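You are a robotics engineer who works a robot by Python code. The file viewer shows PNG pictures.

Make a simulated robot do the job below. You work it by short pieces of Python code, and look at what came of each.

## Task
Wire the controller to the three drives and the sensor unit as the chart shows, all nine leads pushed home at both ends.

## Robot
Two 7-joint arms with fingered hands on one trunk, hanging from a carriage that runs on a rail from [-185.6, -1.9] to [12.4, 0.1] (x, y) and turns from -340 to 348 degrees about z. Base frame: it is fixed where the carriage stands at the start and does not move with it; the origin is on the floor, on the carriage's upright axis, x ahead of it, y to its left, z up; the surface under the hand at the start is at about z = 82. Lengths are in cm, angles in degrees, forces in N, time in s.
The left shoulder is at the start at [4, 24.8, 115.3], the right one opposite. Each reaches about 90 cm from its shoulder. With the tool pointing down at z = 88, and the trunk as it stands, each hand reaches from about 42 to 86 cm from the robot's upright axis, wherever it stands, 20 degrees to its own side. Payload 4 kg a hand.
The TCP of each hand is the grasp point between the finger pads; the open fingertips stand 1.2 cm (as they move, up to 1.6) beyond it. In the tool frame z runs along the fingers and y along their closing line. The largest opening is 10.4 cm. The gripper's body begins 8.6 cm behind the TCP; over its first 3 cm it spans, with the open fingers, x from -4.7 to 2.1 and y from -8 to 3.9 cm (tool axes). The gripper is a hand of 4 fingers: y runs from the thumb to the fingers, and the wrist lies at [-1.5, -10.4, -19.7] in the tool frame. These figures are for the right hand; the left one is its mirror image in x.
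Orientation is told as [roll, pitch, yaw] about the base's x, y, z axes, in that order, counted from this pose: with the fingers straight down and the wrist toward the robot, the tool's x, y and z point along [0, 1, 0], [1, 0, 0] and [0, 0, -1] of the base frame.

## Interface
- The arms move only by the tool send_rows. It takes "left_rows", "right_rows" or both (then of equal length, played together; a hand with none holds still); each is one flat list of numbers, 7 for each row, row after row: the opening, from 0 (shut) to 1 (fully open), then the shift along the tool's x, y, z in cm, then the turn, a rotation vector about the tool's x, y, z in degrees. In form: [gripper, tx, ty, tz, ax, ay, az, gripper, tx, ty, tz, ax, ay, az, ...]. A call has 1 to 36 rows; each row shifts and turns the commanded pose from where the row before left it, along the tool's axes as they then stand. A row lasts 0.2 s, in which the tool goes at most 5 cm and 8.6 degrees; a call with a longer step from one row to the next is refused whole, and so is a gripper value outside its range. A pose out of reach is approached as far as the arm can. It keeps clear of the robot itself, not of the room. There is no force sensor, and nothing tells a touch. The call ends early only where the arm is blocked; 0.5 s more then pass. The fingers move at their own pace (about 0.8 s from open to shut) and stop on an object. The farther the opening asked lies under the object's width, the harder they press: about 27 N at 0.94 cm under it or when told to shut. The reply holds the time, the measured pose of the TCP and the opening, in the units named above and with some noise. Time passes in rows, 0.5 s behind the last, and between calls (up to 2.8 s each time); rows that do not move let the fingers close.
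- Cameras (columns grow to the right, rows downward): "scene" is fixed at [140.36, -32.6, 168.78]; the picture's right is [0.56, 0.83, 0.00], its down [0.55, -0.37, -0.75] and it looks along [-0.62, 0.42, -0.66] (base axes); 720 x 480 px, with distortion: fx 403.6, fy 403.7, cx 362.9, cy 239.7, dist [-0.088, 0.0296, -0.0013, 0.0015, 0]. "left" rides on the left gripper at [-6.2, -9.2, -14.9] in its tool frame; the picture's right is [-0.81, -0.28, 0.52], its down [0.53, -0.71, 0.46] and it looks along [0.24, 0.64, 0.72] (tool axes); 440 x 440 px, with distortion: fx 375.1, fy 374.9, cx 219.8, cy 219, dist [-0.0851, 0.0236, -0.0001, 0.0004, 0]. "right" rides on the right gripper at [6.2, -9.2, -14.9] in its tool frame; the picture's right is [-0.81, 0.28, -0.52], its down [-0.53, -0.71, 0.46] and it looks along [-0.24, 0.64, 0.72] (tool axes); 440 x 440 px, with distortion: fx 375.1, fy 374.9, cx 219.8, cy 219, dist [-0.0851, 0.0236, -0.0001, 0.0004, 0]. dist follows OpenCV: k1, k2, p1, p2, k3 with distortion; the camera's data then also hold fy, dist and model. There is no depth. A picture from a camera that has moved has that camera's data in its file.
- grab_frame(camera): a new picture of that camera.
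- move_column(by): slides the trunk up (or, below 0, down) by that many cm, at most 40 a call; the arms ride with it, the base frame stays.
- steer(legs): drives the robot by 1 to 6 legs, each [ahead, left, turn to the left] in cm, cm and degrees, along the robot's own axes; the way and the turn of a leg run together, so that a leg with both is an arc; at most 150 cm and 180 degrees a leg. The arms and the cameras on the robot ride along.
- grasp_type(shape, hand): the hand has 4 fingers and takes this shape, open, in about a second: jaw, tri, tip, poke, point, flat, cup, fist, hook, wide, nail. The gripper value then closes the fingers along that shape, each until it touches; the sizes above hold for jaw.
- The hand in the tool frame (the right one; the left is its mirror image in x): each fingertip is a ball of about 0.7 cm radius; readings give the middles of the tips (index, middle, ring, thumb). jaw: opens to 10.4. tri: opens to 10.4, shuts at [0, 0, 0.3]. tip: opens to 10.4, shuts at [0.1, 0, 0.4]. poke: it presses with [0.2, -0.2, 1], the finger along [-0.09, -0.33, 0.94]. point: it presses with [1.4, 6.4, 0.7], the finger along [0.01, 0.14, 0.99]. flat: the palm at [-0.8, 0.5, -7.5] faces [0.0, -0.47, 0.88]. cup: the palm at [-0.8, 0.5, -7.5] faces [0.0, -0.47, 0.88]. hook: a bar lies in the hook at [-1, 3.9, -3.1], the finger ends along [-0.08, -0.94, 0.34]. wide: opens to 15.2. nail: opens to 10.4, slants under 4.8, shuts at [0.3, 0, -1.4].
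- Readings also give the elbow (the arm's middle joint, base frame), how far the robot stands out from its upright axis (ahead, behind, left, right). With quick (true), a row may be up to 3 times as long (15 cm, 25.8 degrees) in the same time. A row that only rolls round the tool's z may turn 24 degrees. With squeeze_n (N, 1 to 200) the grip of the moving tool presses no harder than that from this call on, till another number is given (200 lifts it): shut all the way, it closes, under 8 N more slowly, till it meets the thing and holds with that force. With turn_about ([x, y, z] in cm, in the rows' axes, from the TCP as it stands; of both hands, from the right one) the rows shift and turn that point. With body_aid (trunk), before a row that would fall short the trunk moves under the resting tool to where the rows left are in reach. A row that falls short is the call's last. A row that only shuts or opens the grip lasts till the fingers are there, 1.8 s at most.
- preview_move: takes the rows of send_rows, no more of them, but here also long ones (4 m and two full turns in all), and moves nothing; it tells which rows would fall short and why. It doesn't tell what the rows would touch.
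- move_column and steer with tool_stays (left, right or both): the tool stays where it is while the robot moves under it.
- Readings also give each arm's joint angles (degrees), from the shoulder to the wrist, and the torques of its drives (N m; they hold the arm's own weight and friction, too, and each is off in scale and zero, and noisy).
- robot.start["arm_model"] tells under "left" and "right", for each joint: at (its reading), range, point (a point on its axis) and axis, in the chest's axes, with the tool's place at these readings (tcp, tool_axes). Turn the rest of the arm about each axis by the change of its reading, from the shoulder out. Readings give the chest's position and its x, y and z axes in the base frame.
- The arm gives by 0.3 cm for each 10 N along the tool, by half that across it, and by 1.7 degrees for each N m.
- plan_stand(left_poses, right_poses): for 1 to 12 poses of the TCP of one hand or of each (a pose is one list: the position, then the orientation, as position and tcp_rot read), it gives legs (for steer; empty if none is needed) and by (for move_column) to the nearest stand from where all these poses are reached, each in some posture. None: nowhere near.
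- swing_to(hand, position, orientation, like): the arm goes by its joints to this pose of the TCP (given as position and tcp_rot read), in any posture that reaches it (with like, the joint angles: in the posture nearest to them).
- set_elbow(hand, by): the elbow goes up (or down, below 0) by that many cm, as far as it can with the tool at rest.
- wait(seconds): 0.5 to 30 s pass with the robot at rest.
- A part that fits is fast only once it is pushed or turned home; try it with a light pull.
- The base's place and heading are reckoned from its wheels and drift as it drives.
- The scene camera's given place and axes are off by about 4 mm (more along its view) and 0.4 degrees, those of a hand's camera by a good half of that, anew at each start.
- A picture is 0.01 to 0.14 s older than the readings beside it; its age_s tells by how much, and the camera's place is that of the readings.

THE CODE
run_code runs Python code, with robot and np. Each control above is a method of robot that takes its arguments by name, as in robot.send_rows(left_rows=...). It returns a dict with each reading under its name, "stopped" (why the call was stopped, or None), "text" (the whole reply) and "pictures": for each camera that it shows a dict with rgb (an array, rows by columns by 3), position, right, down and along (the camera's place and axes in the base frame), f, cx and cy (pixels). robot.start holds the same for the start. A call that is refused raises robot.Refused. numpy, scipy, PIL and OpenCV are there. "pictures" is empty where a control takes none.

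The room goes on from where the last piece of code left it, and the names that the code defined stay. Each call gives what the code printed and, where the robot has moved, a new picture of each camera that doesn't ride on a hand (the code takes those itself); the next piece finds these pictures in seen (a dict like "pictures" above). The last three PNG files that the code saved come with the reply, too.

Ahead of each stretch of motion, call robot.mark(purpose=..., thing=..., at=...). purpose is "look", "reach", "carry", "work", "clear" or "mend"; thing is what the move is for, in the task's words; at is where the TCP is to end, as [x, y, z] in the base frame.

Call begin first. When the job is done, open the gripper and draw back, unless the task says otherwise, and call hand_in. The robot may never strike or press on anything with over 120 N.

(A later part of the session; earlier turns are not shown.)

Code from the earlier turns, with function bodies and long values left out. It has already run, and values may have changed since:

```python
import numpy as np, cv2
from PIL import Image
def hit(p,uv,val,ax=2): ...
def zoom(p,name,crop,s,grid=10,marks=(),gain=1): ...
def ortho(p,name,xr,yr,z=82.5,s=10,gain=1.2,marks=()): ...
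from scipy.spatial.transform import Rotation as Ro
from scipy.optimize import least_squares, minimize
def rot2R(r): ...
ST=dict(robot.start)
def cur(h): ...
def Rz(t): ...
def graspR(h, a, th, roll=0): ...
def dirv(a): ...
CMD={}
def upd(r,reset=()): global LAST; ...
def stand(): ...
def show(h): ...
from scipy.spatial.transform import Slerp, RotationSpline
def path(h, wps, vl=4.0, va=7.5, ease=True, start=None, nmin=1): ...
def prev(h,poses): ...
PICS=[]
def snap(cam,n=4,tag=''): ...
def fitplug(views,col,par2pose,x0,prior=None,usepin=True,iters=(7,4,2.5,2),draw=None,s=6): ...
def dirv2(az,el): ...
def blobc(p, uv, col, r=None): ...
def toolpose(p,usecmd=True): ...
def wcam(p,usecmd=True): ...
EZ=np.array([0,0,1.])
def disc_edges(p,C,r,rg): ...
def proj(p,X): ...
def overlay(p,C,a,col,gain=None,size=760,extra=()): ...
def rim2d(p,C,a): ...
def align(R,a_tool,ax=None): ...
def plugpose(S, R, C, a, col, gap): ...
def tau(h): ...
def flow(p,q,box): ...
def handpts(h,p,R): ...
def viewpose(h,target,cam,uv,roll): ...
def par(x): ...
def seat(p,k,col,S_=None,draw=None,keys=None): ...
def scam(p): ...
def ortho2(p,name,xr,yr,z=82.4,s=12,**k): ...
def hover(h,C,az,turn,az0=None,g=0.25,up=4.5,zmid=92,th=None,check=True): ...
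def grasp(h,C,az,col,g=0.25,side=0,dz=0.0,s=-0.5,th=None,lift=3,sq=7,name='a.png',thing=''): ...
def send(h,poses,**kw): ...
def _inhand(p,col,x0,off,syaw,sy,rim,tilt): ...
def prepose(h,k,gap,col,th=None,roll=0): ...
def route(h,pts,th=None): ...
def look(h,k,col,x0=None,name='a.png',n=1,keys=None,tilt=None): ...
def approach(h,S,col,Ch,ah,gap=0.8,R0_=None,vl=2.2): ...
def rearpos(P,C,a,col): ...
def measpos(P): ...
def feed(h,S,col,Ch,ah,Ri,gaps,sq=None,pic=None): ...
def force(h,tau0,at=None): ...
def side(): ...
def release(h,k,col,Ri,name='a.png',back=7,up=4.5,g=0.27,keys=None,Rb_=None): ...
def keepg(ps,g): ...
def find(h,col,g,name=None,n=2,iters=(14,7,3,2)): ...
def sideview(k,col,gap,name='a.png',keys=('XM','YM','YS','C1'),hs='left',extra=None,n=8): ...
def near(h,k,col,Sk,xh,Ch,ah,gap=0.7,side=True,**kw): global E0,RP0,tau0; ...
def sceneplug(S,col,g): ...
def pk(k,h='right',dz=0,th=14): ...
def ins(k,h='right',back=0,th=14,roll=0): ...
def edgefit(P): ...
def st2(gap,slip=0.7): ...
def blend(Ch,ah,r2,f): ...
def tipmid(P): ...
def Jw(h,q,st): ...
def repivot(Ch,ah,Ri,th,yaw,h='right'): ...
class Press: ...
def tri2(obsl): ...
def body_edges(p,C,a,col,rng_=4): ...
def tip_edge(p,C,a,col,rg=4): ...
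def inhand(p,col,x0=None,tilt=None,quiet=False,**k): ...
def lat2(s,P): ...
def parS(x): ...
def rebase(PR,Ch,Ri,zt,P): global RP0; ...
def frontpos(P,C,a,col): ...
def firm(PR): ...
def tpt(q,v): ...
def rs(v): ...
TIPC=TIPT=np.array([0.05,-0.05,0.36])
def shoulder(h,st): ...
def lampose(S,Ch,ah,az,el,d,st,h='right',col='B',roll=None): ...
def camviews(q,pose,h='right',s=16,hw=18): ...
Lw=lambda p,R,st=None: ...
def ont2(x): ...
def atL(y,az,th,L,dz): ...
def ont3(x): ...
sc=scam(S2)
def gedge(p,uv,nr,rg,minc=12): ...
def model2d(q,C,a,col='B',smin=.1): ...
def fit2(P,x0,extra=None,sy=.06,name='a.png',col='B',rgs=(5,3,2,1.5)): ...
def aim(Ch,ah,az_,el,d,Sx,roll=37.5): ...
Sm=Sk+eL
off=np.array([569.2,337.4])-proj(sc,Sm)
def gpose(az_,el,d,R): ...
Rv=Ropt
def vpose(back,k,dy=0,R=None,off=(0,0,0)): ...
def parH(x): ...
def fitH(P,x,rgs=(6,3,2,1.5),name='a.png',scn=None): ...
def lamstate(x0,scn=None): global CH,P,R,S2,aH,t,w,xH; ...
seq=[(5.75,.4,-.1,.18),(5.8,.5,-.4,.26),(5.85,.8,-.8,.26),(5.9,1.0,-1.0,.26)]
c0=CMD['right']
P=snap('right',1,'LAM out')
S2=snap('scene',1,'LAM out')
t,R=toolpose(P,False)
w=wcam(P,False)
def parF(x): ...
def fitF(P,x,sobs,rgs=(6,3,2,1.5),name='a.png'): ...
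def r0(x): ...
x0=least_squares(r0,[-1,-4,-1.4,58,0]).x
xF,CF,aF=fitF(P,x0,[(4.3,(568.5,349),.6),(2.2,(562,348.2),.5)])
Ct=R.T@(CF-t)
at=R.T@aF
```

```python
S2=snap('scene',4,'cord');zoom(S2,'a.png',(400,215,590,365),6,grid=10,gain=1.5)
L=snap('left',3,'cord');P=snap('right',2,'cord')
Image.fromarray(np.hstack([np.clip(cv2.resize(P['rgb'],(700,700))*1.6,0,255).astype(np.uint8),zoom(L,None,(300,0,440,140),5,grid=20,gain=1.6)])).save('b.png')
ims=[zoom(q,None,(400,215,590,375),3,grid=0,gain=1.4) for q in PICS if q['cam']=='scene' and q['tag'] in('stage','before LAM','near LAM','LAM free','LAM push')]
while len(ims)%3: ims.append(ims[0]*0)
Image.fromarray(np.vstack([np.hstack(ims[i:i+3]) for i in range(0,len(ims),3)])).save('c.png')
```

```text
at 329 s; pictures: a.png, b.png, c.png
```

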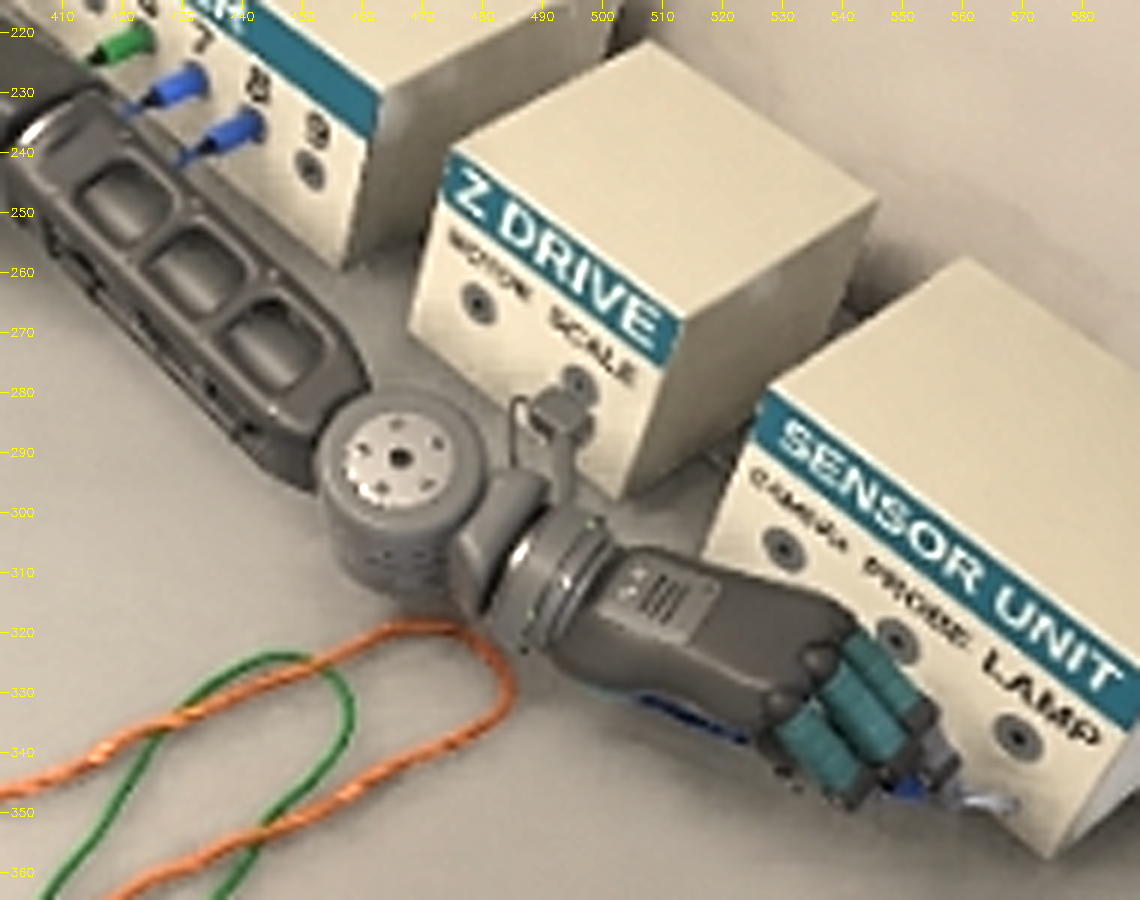

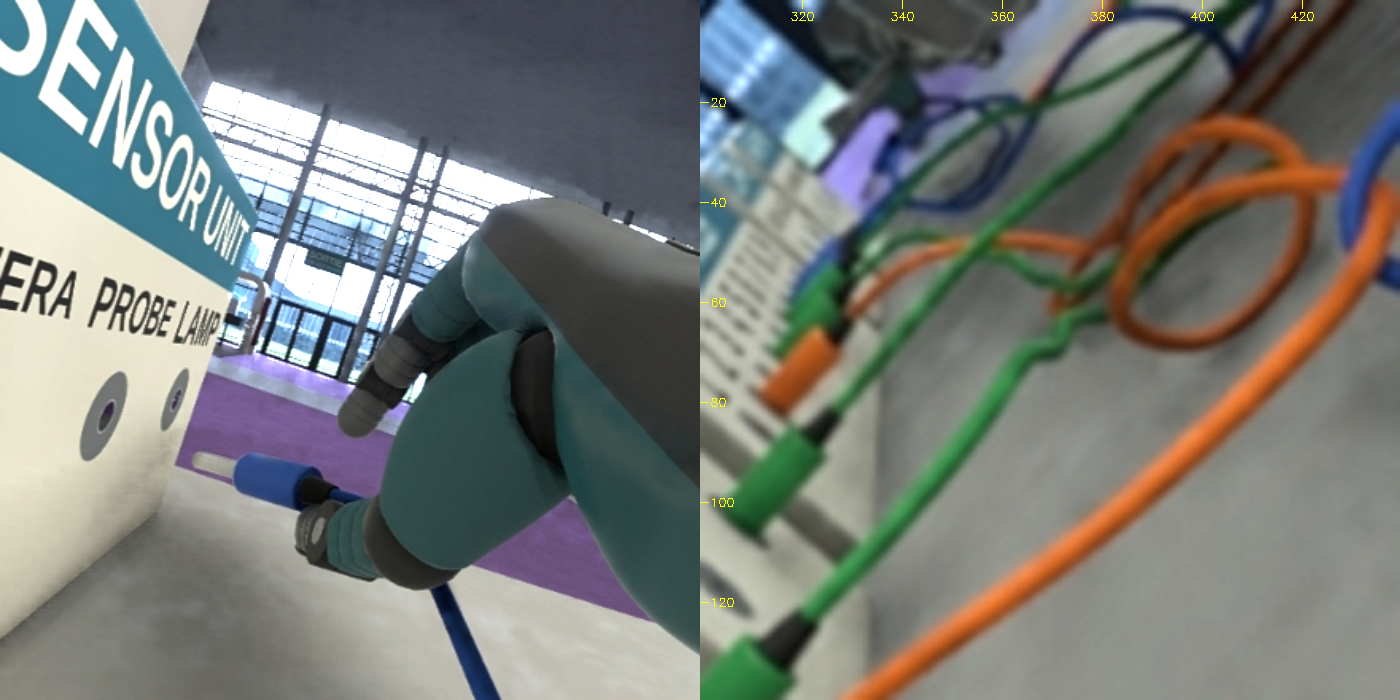

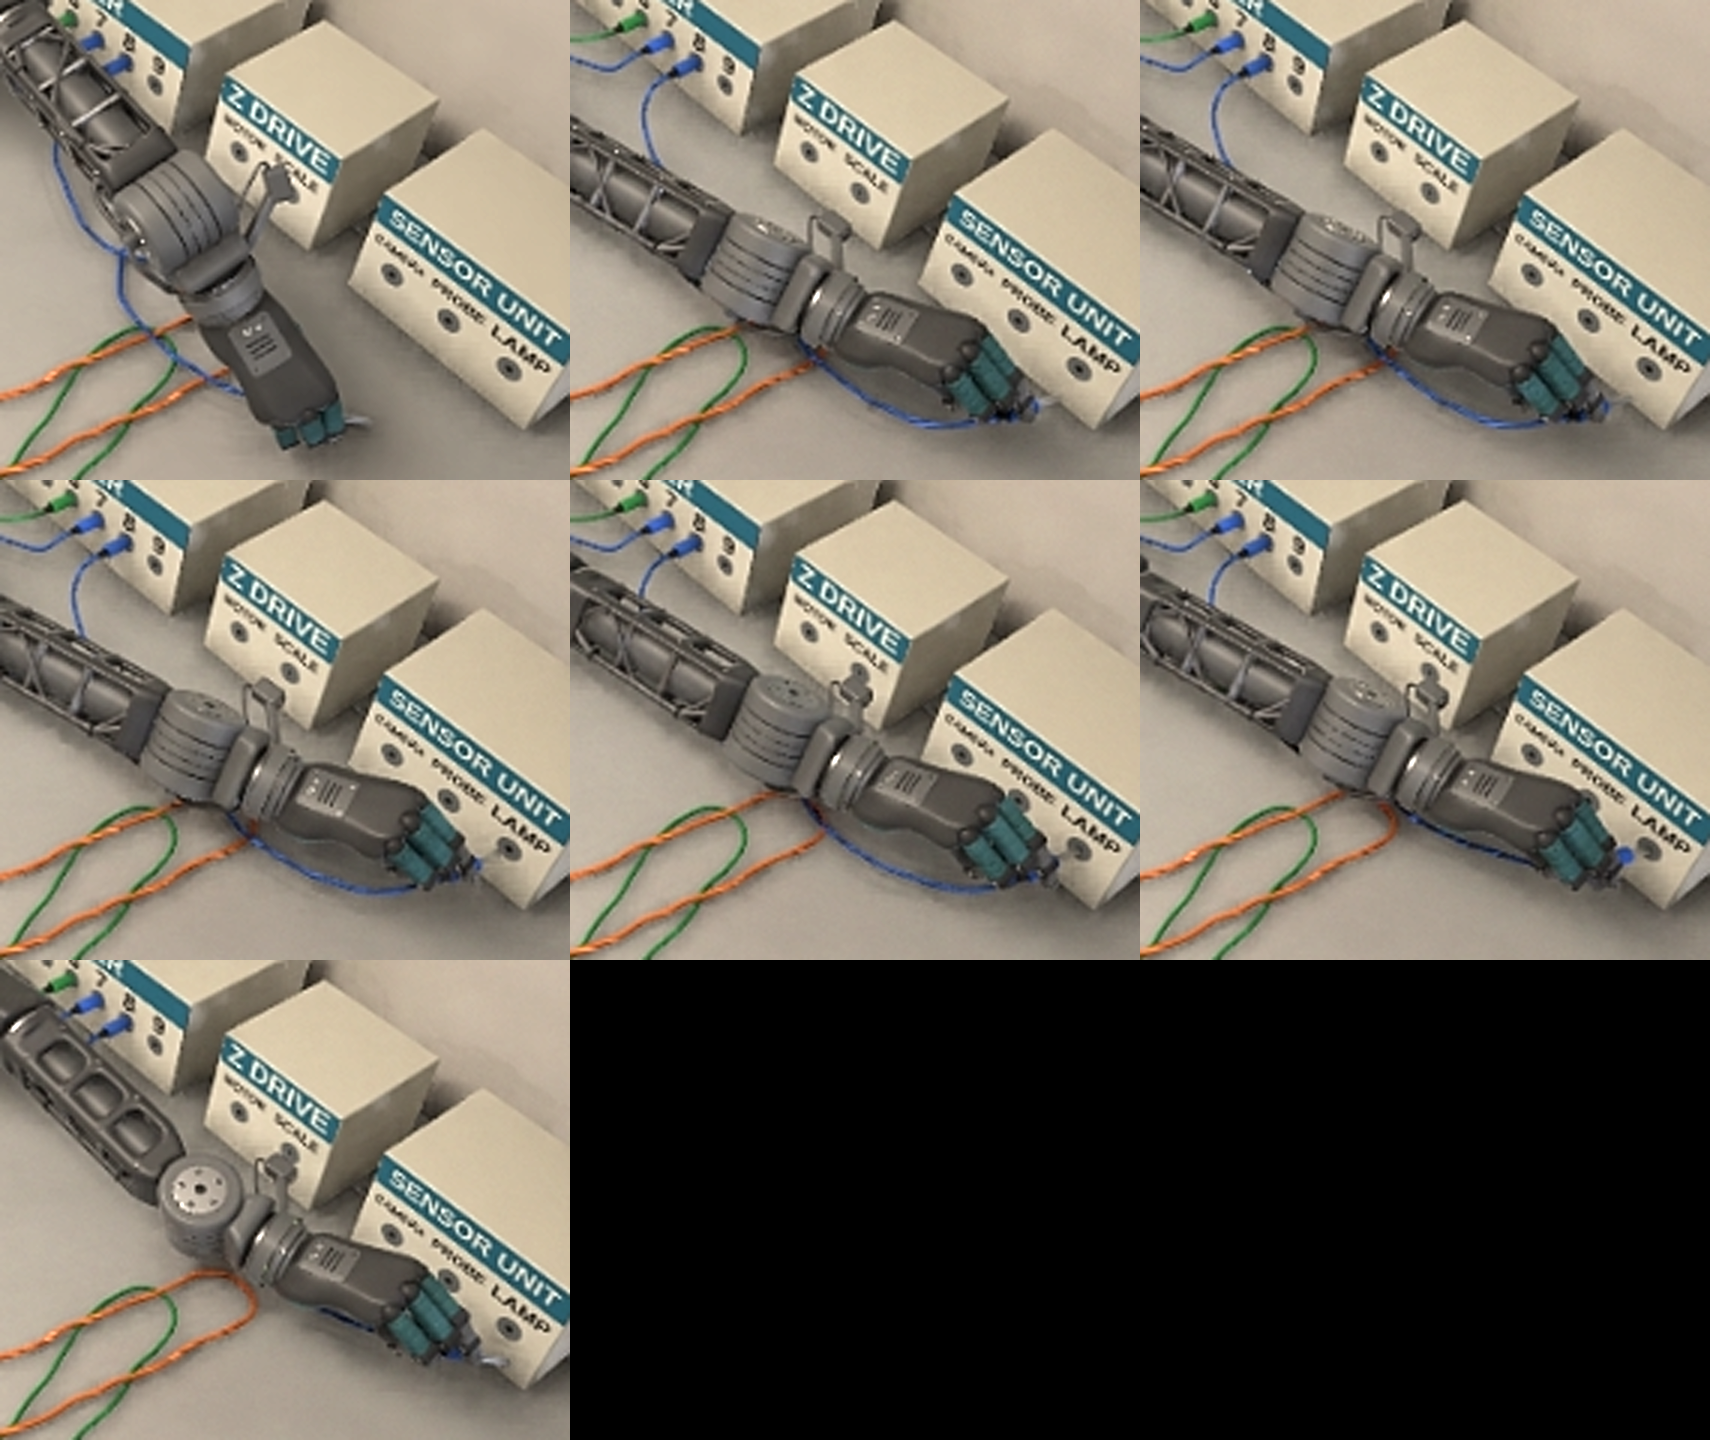

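```python
R5=graspR('right',dirv(58),30);T5=np.array([112.8,25.8,83.25]);p5=T5-R5@TIPT;p0,R0_=CMD['right']
sl=Slerp([0,1],Ro.from_matrix([R0_,R5]))
ps=keepg(path('right',[(p0*.7+p5*.3+[.6,-.5,1.3],sl(.25).as_matrix(),0),(p0*.35+p5*.65+[1.0,0,1.6],sl(.65).as_matrix(),0),(p5,R5,0)],va=7.5),0)
print([round(float(Lw(p,R)),1) for p,R,_ in ps],[round(float(handpts('right',p,R)[:,2].min()),1) for p,R,_ in ps])
robot.mark(purpose='mend',thing='blue lead 8, second plug',at=p5.tolist())
if prev('right',ps):
    send('right',[(p0,R0_,0)]*3,squeeze_n=8);P=snap('right',1,'caught');print(P['tips'][[0,3]].ravel())
    send('right',ps);show('right');print(stand());P2=snap('right',1,'laid');print(P2['tips'][[0,3]].ravel())
    Image.fromarray(np.hstack([zoom(q,None,(90,200,290,380),4,gain=1.5,grid=20) for q in(P,P2)])).save('a.png')
```

```text
[66.1, 65.0, 64.4, 64.2, 64.2, 64.2, 64.0, 63.7, 63.5] [84.3, 84.6, 84.8, 84.8, 84.7, 84.5, 84.0, 82.5, 81.7]
preview: 9 every row is in reach
r p [120.22  34.15  86.96] err [ 0.01  0.01 -0.05] w 0.0 q [64, 64, 105, 32, 33, -15, -97] t 330.9
[ 0.2   0.48  0.38 -0.05 -0.45  0.31]
r p [112.61  25.73  83.66] err [-0.11  0.15  0.12] w 0.0 q [171, 62, 98, 52, -18, 21, -109] t 333.4
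right p [112.61  25.73  83.66] rot [30.3, 0.4, -32.2] w 0.0 q [170.8, 62.1, 98.3, 52.3, -18.5, 20.8, -109.3] elbow [65.25, 14.98, 111.97] t 333.4
(12.09, 0.01, np.float64(98.74267743577892), 99.74)
[ 0.2   0.48  0.38  0.04 -0.42  0.18]
at 333 s; pictures: scene, a.png
```

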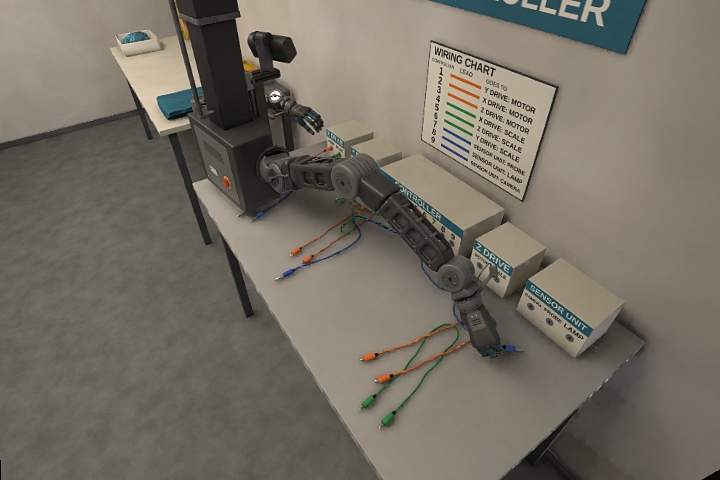

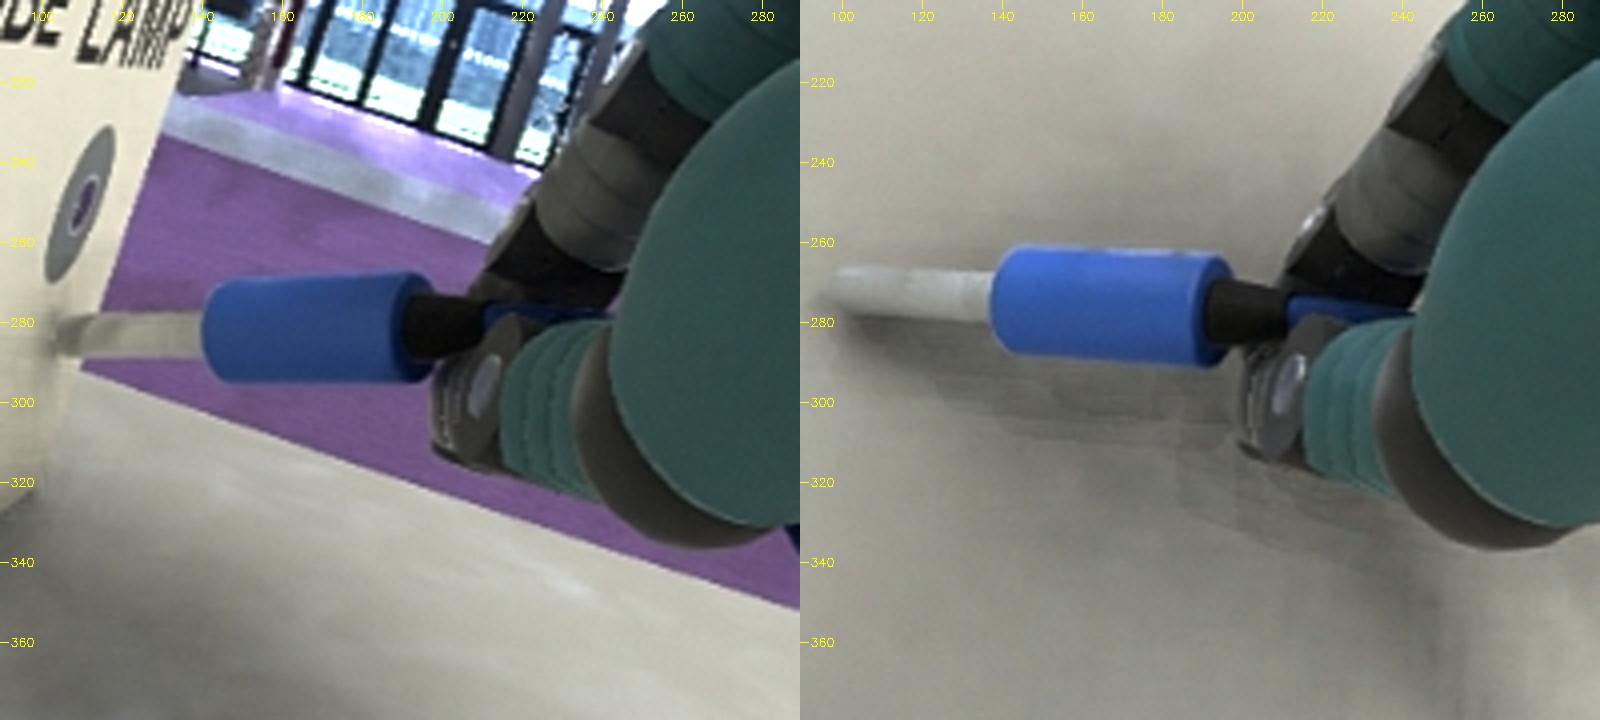

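```python
send('right',[(p5-[0,0,.2],R5,.15)]+[(p5-[0,0,.2],R5,.28)]*3,squeeze_n=200)
P=snap('right',5,'laid 2');t,R=toolpose(P,False);tw=t+P['tips'][[0,3]]@R.T;w=wcam(P,False);print(tw)
hb=hit(w,blobc(P,np.array([165.,280]),'B') if False else np.array([167.,277]),82.7);print(hb)
Image.fromarray(np.hstack([zoom(P,None,(70,200,290,380),4,gain=1.5,grid=20),ortho(w,None,(108,122),(21,35),z=82.6,s=720/14,gain=1.4)[:720,:720]])).save('a.png')
```

```text
r p [112.63  25.58  83.49] err [-0.09 -0.    0.15] w 2.71 q [168, 62, 98, 52, -14, 20, -112] t 334.9
[[114.49  24.64  83.13]
 [110.69  27.04  83.24]]
[114.48  27.85  82.7 ]
at 336 s; pictures: scene, a.png
```

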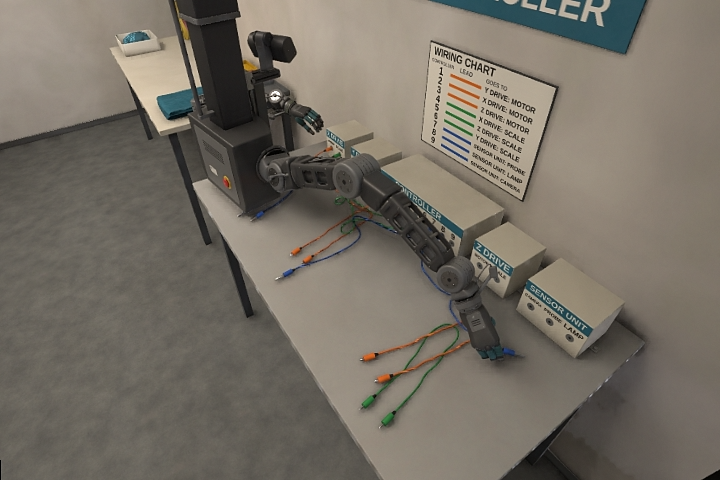

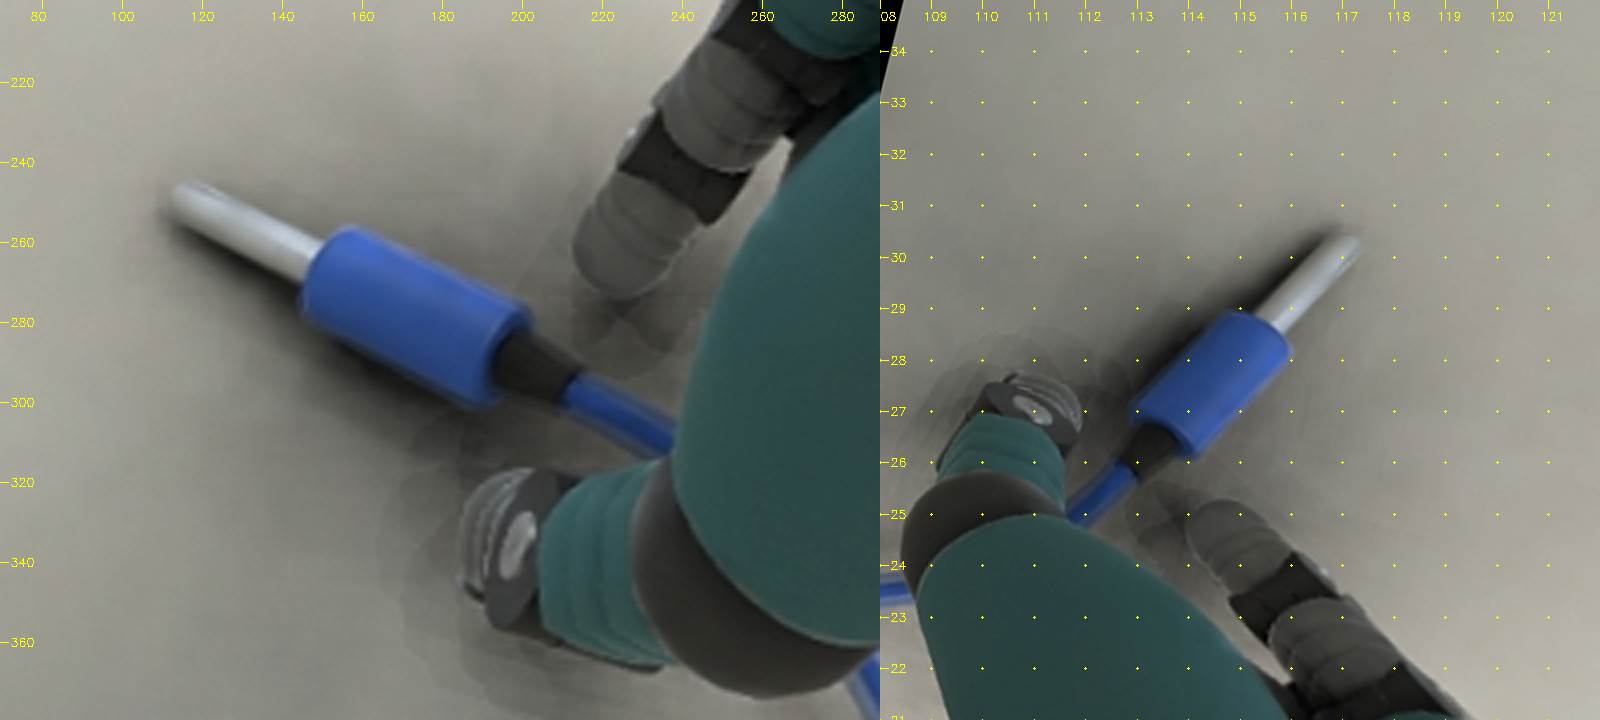

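```python
x,C2,a2,info=fitplug([w],'B',lambda x:ont3([*x,-7.5]),np.array([114.4,27.55,45]),iters=(7,4,2.5,2));print(x,info)
nrm=np.cross(np.cross(a2,EZ),a2);nrm/=np.linalg.norm(nrm)
R3=graspR('right',dirv(x[2]+2),14,-8);nz=-R3[:,2]+(R3[:,2]@a2)*a2;nz/=np.linalg.norm(nz)
T3=C2-.92*a2+.22*nz;p3=T3-R3@TIPT;print(Lw(p3,R3),R3[:,1])
robot.mark(purpose='reach',thing='blue lead 8, second plug',at=p3.tolist())
p3c=p3+[.08,0,-.14];ps=keepg(path('right',[(p3c,R3,.22)],va=7),.22)
if prev('right',ps):
    send('right',ps);show('right');print(stand())
    P=snap('right',4,'around BC1f');t,R=toolpose(P,False);tw=t+P['tips'][[0,3]]@R.T;w=wcam(P,False)
    x,C2,a2,info=fitplug([w],'B',lambda x:ont3([*x,-7.5]),x,iters=(5,3,2));print(x,C2,info)
    e=tw.mean(0)-C2;print('tips',tw,'along %.2f side %.2f up %.2f'%(e@a2,e@R[:,1],e@nz))
    Image.fromarray(overlay(w,C2,a2,'B')).save('a.png')
```

```text
[114.29  27.53  42.57] n 34 mad 0.11 mean -0.03
68.4860772050035 [ 0.69 -0.71  0.14]
preview: 5 every row is in reach
r p [113.36  26.86  83.53] err [-0.24  0.    0.25] w 2.23 q [116, 75, 133, 11, -17, 57, -100] t 337.2
right p [113.36  26.86  83.53] rot [14.8, -7.3, -44.7] w 2.23 q [115.7, 75.1, 132.9, 11.0, -16.6, 57.0, -100.0] elbow [66.5, 19.13, 100.49] t 337.2
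(12.1, 0.08, np.float64(98.73701445323755), 99.27)
[114.33  27.79  37.42] [114.33  27.79  82.74] n 44 mad 0.23 mean 0.08
tips [[114.7   25.58  83.32]
 [112.18  28.24  83.04]] along -1.28 side 0.04 up 0.27
at 337 s; pictures: scene, a.png
```

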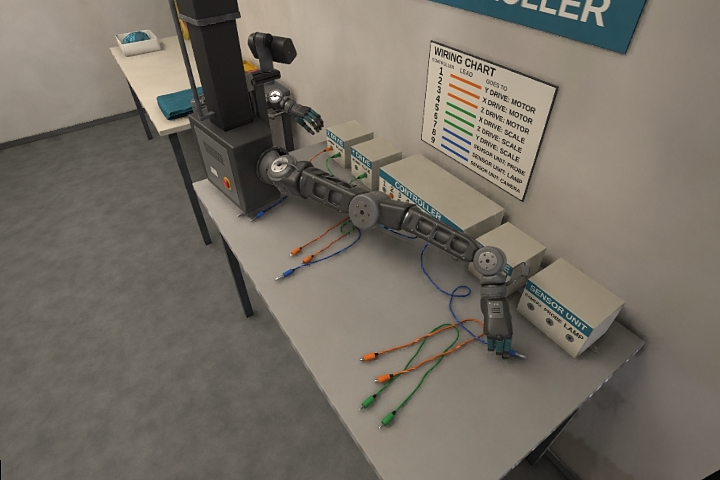

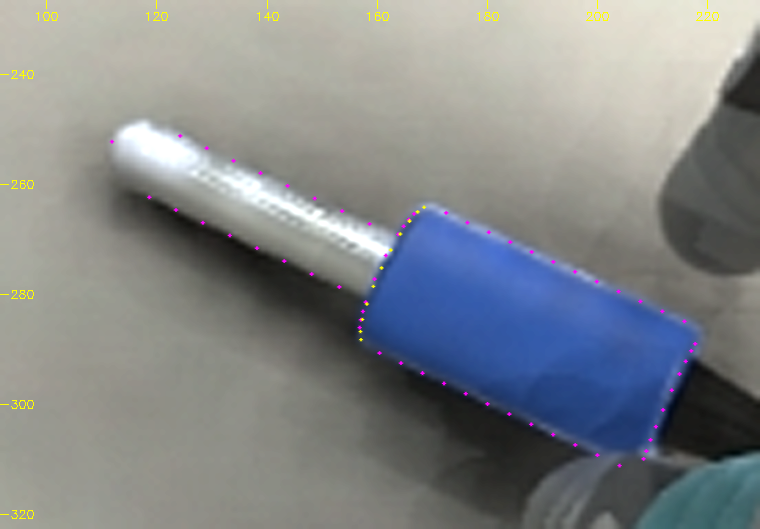

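```python
def pick2(th,roll,daz,s=-.88,d=.2):
    R3=graspR('right',dirv(x[2]+daz),th,roll);nz=-R3[:,2]+(R3[:,2]@a2)*a2;nz/=np.linalg.norm(nz);return C2+s*a2+d*nz-R3@TIPT,R3,nz
for o in [(17,-10,7),(18,-10,7),(19,-12,7),(17,-14,8),(20,-8,7)]: print(o,round(Lw(*pick2(*o)[:2]),2))
p3,R3,nz=pick2(18,-12,7);print(Lw(p3,R3))
if Lw(p3,R3)<67.7:
    p3c=p3+[.08,0,-.14];send('right',keepg(path('right',[(p3c,R3,.22)],va=4,nmin=2),.22));show('right');print(stand())
    P=snap('right',2,'around BC1g');t,R=toolpose(P,False);tw=t+P['tips'][[0,3]]@R.T;w=wcam(P,False)
    x,C2,a2,info=fitplug([w],'B',lambda x:ont3([*x,-7.5]),x,iters=(5,3,2));print(x,C2,info)
    e=tw.mean(0)-C2;print('tips',tw,'along %.2f side %.2f up %.2f'%(e@a2,e@R[:,1],e@nz))
    Image.fromarray(overlay(w,C2,a2,'B')).save('a.png')
```

```text
(17, -10, 7) 67.32
(18, -10, 7) 67.03
(19, -12, 7) 66.52
(17, -14, 8) 66.69
(20, -8, 7) 66.7
66.80401236499247
r p [113.38  27.07  83.49] err [-0.21 -0.13  0.25] w 2.16 q [128, 64, 115, 35, -18, 41, -91] t 338.1
right p [113.38  27.07  83.49] rot [19.0, -10.9, -45.0] w 2.16 q [128.5, 64.3, 115.2, 34.7, -18.2, 41.2, -90.6] elbow [64.47, 22.36, 105.88] t 338.1
(12.17, 0.09, np.float64(98.73135129865358), 99.69)
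[114.29  27.75  38.16] [114.29  27.75  82.74] n 43 mad 0.34 mean 0.06
tips [[114.69  25.78  83.51]
 [112.14  28.25  82.9 ]] along -1.19 side -0.01 up 0.30
at 338 s; pictures: scene, a.png
```

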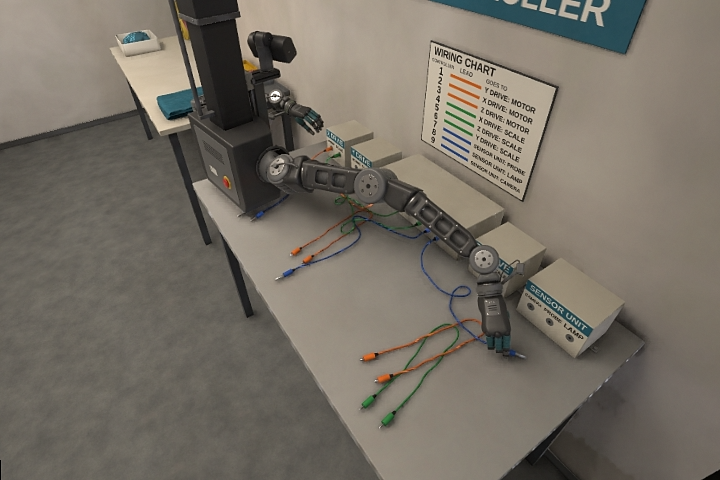

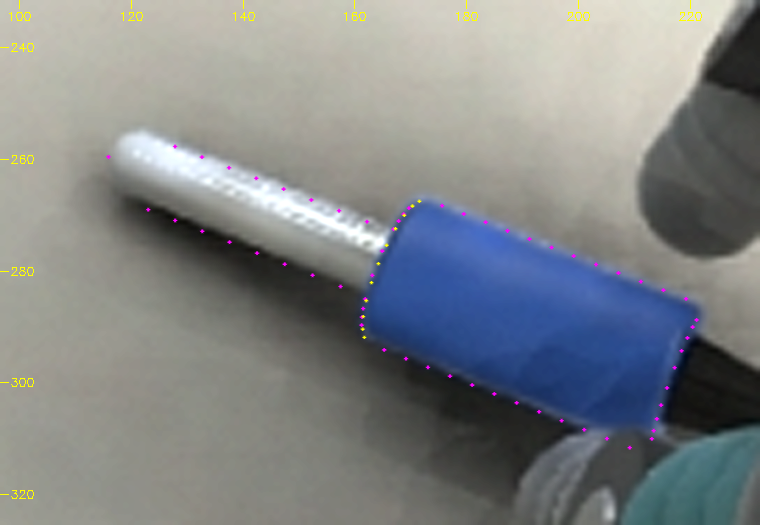

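```python
R3b=Rz(-3)@R3;p3d=p3c+.34*a2-.1*nz+R3@TIPT-R3b@TIPT
send('right',[(p3d,R3b,.22)]*2);P=snap('right',1,'around BC1h');t,R=toolpose(P,False);tw=t+P['tips'][[0,3]]@R.T;w=wcam(P,False)
x,C2,a2,info=fitplug([w],'B',lambda x:ont3([*x,-7.5]),x,iters=(4,2.5,2));e=tw.mean(0)-C2;print(x,'along %.2f side %.2f up %.2f'%(e@a2,e@R[:,1],e@nz))
if -1.05<e@a2<-.65 and .08<e@nz<.3:
    eC=np.array([-.1,-.02,.1]);Rl=rot2R([26.5,-50.3,-3]);Tl=Sm-eC+np.array([-1.15,-6.35,.45]);pl=Tl-Rl@TIPT;sl=Slerp([0,1],Ro.from_matrix([R3b,Rl]))
    ps=keepg(path('right',[(p3d+[0.3,.2,1.9],sl(.1).as_matrix(),0),(p3d*.5+pl*.5+[1.0,-.6,1.5],sl(.55).as_matrix(),0),(pl,Rl,0)],va=8.3),0)
    print([round(float(Lw(p,R)),1) for p,R,_ in ps])
    send('right',[(p3d,R3b,0)],squeeze_n=5);tp=np.array(ST['right_fingertips'])[[0,3]];print(tp.ravel())
    if tp[0,1]-tp[1,1]>2.8: send('right',[(p3d,R3b,0)]*2);print(np.array(ST['right_fingertips'])[[0,3]].ravel())
    robot.mark(purpose='carry',thing='blue lead 8, second plug to SENSOR UNIT LAMP',at=pl.tolist())
    send('right',ps);PN=snap('right',1,'near LAM');S2=snap('scene',1,'near LAM');show('right');print(stand(),PN['tips'][[0,3]].ravel())
    zoom(PN,'c.png',(80,210,240,330),6,gain=1.4,grid=20);zoom(S2,'b.png',(540,326,585,362),20,grid=5,gain=1.25)
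```

```text
r p [113.66  27.39  83.55] err [-0.19 -0.    0.45] w 2.22 q [122, 68, 121, 26, -18, 48, -89] t 338.7
[114.33  27.81  37.45] along -0.78 side -0.04 up 0.40
at 339 s; pictures: scene
```

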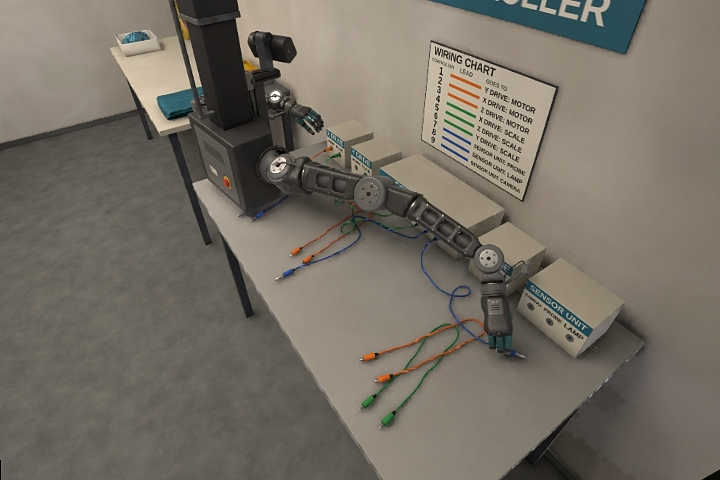

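```python
p3,R3b,nz=pick2(20,-5,5,s=-.85,d=.2);print(Lw(p3,R3b));p3d=p3+[.16,0,-.2]
send('right',keepg(path('right',[(p3d,R3b,.22)],va=4,nmin=2),.22));P=snap('right',1,'around BC1i');t,R=toolpose(P,False);tw=t+P['tips'][[0,3]]@R.T;w=wcam(P,False)
x,C2,a2,info=fitplug([w],'B',lambda x:ont3([*x,-7.5]),x,iters=(4,2.5,2));e=tw.mean(0)-C2;print(x,tw[:,2],'along %.2f side %.2f up %.2f'%(e@a2,e@R[:,1],e@nz))
def tolam():
    global PN,S2,pl,Rl
    eC=np.array([-.1,-.02,.1]);Rl=rot2R([26.5,-50.3,-3]);Tl=Sm-eC+np.array([-1.15,-6.35,.45]);pl=Tl-Rl@TIPT;sl=Slerp([0,1],Ro.from_matrix([R3b,Rl]))
    ps=keepg(path('right',[(p3d+[0.3,.2,1.9],sl(.1).as_matrix(),0),(p3d*.5+pl*.5+[1.0,-.6,1.5],sl(.55).as_matrix(),0),(pl,Rl,0)],va=8.3),0)
    print([round(float(Lw(p,R)),1) for p,R,_ in ps])
    send('right',[(p3d,R3b,0)],squeeze_n=5);tp=np.array(ST['right_fingertips'])[[0,3]];print(tp.ravel())
    if tp[0,1]-tp[1,1]>2.8: send('right',[(p3d,R3b,0)]*2);print(np.array(ST['right_fingertips'])[[0,3]].ravel())
    robot.mark(purpose='carry',thing='blue lead 8, second plug to SENSOR UNIT LAMP',at=pl.tolist())
    send('right',ps);PN=snap('right',1,'near LAM');S2=snap('scene',1,'near LAM');show('right');print(stand(),PN['tips'][[0,3]].ravel())
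    zoom(PN,'c.png',(80,210,240,330),6,gain=1.4,grid=20);zoom(S2,'b.png',(540,326,585,362),20,grid=5,gain=1.25)
if -1.05<e@a2<-.6 and .05<e@nz<.29: tolam()
```

```text
67.27650231240642
r p [113.66  27.16  83.61] err [-0.06 -0.03  0.44] w 2.19 q [132, 69, 117, 28, -15, 46, -94] t 339.7
[114.35  27.69  37.73] [83.24 83.02] along -0.86 side -0.27 up 0.30
at 340 s; pictures: scene
```

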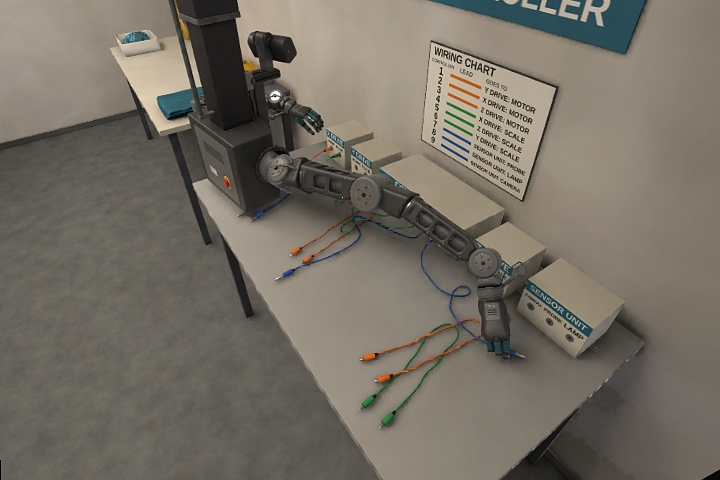

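```python
import inspect
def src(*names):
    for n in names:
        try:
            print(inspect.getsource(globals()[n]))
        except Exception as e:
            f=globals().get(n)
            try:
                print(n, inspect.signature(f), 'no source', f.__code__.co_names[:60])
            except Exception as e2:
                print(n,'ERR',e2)
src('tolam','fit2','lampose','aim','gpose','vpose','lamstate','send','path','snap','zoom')
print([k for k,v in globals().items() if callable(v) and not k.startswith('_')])
```

```text
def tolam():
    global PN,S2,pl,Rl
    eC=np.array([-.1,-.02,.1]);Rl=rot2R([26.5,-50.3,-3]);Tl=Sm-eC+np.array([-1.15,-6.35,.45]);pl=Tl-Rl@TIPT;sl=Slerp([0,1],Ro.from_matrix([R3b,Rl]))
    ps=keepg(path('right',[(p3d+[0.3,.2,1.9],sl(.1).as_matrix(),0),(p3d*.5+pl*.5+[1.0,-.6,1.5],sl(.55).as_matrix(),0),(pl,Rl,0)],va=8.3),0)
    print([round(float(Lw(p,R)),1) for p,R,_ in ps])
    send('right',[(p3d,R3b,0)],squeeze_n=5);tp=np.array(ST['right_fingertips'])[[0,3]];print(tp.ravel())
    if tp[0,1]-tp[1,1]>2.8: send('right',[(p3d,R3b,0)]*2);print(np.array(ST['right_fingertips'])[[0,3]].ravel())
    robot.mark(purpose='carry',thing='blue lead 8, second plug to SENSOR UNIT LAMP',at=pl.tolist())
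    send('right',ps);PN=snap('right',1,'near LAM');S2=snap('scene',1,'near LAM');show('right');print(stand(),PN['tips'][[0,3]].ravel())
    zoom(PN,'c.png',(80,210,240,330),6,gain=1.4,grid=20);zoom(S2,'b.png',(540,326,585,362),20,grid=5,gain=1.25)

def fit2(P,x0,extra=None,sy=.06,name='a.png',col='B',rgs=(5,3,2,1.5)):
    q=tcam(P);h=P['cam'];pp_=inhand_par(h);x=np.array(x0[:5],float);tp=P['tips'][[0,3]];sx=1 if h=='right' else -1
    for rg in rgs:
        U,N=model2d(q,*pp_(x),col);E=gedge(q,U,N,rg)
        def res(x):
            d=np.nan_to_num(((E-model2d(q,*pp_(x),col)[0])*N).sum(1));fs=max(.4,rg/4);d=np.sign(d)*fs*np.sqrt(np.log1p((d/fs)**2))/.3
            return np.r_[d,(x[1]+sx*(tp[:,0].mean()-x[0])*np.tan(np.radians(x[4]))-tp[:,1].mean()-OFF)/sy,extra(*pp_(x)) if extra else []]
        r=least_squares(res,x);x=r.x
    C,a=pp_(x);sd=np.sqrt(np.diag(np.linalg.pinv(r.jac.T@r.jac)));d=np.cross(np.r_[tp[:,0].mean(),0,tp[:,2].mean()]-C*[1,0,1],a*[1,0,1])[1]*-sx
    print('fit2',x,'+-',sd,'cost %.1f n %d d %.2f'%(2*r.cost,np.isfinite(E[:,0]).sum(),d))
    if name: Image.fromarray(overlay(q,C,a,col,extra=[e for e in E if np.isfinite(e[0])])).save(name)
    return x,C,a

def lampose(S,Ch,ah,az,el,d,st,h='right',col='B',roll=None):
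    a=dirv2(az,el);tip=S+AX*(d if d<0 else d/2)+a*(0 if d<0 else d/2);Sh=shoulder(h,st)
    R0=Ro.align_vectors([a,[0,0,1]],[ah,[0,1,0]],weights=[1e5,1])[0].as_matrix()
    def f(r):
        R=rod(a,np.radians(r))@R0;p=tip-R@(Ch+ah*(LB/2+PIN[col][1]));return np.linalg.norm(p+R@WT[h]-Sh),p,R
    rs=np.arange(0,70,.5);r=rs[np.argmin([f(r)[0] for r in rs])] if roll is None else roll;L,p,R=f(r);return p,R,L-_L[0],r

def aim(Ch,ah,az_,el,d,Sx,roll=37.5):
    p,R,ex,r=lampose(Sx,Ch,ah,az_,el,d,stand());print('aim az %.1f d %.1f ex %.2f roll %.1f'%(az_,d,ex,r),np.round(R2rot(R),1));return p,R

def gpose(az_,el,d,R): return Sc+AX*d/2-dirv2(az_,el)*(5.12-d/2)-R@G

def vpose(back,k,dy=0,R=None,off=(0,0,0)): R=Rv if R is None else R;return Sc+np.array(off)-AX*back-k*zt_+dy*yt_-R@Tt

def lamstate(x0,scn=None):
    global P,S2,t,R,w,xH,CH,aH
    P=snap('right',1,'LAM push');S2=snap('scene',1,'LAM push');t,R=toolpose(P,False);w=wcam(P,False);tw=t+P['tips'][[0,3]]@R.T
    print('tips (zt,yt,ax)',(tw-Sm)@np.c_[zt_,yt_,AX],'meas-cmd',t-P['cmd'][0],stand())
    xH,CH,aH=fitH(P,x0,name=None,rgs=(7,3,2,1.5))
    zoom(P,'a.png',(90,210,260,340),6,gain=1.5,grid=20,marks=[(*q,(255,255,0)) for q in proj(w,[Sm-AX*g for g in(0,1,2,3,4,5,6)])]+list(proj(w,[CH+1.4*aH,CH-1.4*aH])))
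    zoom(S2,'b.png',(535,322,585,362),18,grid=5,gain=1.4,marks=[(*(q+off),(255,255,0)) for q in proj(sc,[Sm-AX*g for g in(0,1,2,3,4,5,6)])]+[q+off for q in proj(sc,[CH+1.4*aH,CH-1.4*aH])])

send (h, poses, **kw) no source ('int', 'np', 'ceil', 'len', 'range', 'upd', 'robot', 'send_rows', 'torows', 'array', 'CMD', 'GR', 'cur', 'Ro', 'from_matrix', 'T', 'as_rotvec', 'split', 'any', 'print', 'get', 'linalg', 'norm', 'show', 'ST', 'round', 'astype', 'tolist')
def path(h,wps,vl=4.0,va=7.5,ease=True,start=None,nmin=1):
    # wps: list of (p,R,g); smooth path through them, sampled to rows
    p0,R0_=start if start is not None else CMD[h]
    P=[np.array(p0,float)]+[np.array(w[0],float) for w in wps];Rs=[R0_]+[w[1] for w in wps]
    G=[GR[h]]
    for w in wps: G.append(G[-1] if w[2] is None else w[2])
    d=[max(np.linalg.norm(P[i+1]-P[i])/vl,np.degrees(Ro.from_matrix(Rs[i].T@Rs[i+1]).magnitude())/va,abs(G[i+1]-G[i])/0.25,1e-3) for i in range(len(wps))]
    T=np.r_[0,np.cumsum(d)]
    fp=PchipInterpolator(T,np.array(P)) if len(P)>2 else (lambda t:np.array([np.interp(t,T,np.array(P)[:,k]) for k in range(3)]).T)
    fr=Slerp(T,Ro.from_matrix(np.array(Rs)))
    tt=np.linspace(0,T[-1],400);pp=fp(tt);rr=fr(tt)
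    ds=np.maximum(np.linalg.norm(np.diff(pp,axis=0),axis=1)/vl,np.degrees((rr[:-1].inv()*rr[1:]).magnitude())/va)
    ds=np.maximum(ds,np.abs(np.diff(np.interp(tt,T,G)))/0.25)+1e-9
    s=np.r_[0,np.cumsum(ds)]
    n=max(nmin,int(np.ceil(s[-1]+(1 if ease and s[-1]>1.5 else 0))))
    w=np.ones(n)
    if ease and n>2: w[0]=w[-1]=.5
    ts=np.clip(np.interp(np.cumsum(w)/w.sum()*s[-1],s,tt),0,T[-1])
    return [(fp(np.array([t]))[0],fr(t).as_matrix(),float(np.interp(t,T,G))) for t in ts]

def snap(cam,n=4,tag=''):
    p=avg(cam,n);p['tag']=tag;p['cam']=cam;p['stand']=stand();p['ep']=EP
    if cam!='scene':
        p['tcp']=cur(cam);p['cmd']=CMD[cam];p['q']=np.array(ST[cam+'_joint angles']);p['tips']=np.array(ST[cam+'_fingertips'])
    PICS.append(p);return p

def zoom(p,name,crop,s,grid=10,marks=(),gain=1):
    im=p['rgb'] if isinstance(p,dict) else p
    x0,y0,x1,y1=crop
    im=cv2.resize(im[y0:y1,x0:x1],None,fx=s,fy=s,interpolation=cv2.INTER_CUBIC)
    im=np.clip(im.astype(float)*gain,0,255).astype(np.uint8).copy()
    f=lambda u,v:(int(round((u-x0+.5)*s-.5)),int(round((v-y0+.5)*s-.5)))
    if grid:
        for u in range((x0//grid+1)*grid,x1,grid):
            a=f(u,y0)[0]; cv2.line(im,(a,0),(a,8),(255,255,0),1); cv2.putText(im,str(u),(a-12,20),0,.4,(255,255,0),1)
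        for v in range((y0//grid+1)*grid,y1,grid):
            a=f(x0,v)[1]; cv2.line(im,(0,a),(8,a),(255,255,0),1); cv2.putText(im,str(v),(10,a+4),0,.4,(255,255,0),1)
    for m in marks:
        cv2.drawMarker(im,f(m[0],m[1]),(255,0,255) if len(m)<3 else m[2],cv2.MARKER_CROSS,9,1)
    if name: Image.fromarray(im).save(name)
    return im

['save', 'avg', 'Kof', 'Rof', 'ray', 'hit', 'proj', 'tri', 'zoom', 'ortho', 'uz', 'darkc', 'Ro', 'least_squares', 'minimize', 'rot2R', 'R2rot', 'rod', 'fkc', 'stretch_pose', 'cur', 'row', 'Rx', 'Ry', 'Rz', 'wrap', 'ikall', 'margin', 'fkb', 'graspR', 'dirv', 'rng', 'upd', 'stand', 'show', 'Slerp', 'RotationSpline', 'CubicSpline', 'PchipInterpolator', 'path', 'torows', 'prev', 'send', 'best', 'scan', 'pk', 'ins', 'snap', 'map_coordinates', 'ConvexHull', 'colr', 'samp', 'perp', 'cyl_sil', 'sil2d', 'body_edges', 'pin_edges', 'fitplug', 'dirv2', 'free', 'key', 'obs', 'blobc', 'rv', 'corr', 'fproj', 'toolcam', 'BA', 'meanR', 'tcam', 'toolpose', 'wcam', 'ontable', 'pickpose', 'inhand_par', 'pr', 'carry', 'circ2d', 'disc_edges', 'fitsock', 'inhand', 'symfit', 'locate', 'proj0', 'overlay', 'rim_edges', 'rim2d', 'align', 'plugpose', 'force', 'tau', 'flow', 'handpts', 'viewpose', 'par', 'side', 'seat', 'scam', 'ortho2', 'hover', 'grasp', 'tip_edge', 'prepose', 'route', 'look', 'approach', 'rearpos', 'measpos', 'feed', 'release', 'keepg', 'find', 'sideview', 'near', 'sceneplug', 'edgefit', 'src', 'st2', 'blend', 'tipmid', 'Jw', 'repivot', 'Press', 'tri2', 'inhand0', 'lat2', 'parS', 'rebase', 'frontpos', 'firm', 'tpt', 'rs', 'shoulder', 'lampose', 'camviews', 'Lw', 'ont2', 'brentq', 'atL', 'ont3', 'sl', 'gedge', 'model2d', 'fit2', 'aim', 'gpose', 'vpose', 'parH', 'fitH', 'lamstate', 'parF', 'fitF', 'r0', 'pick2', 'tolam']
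at 340 s; pictures: none, as the robot has not moved
```

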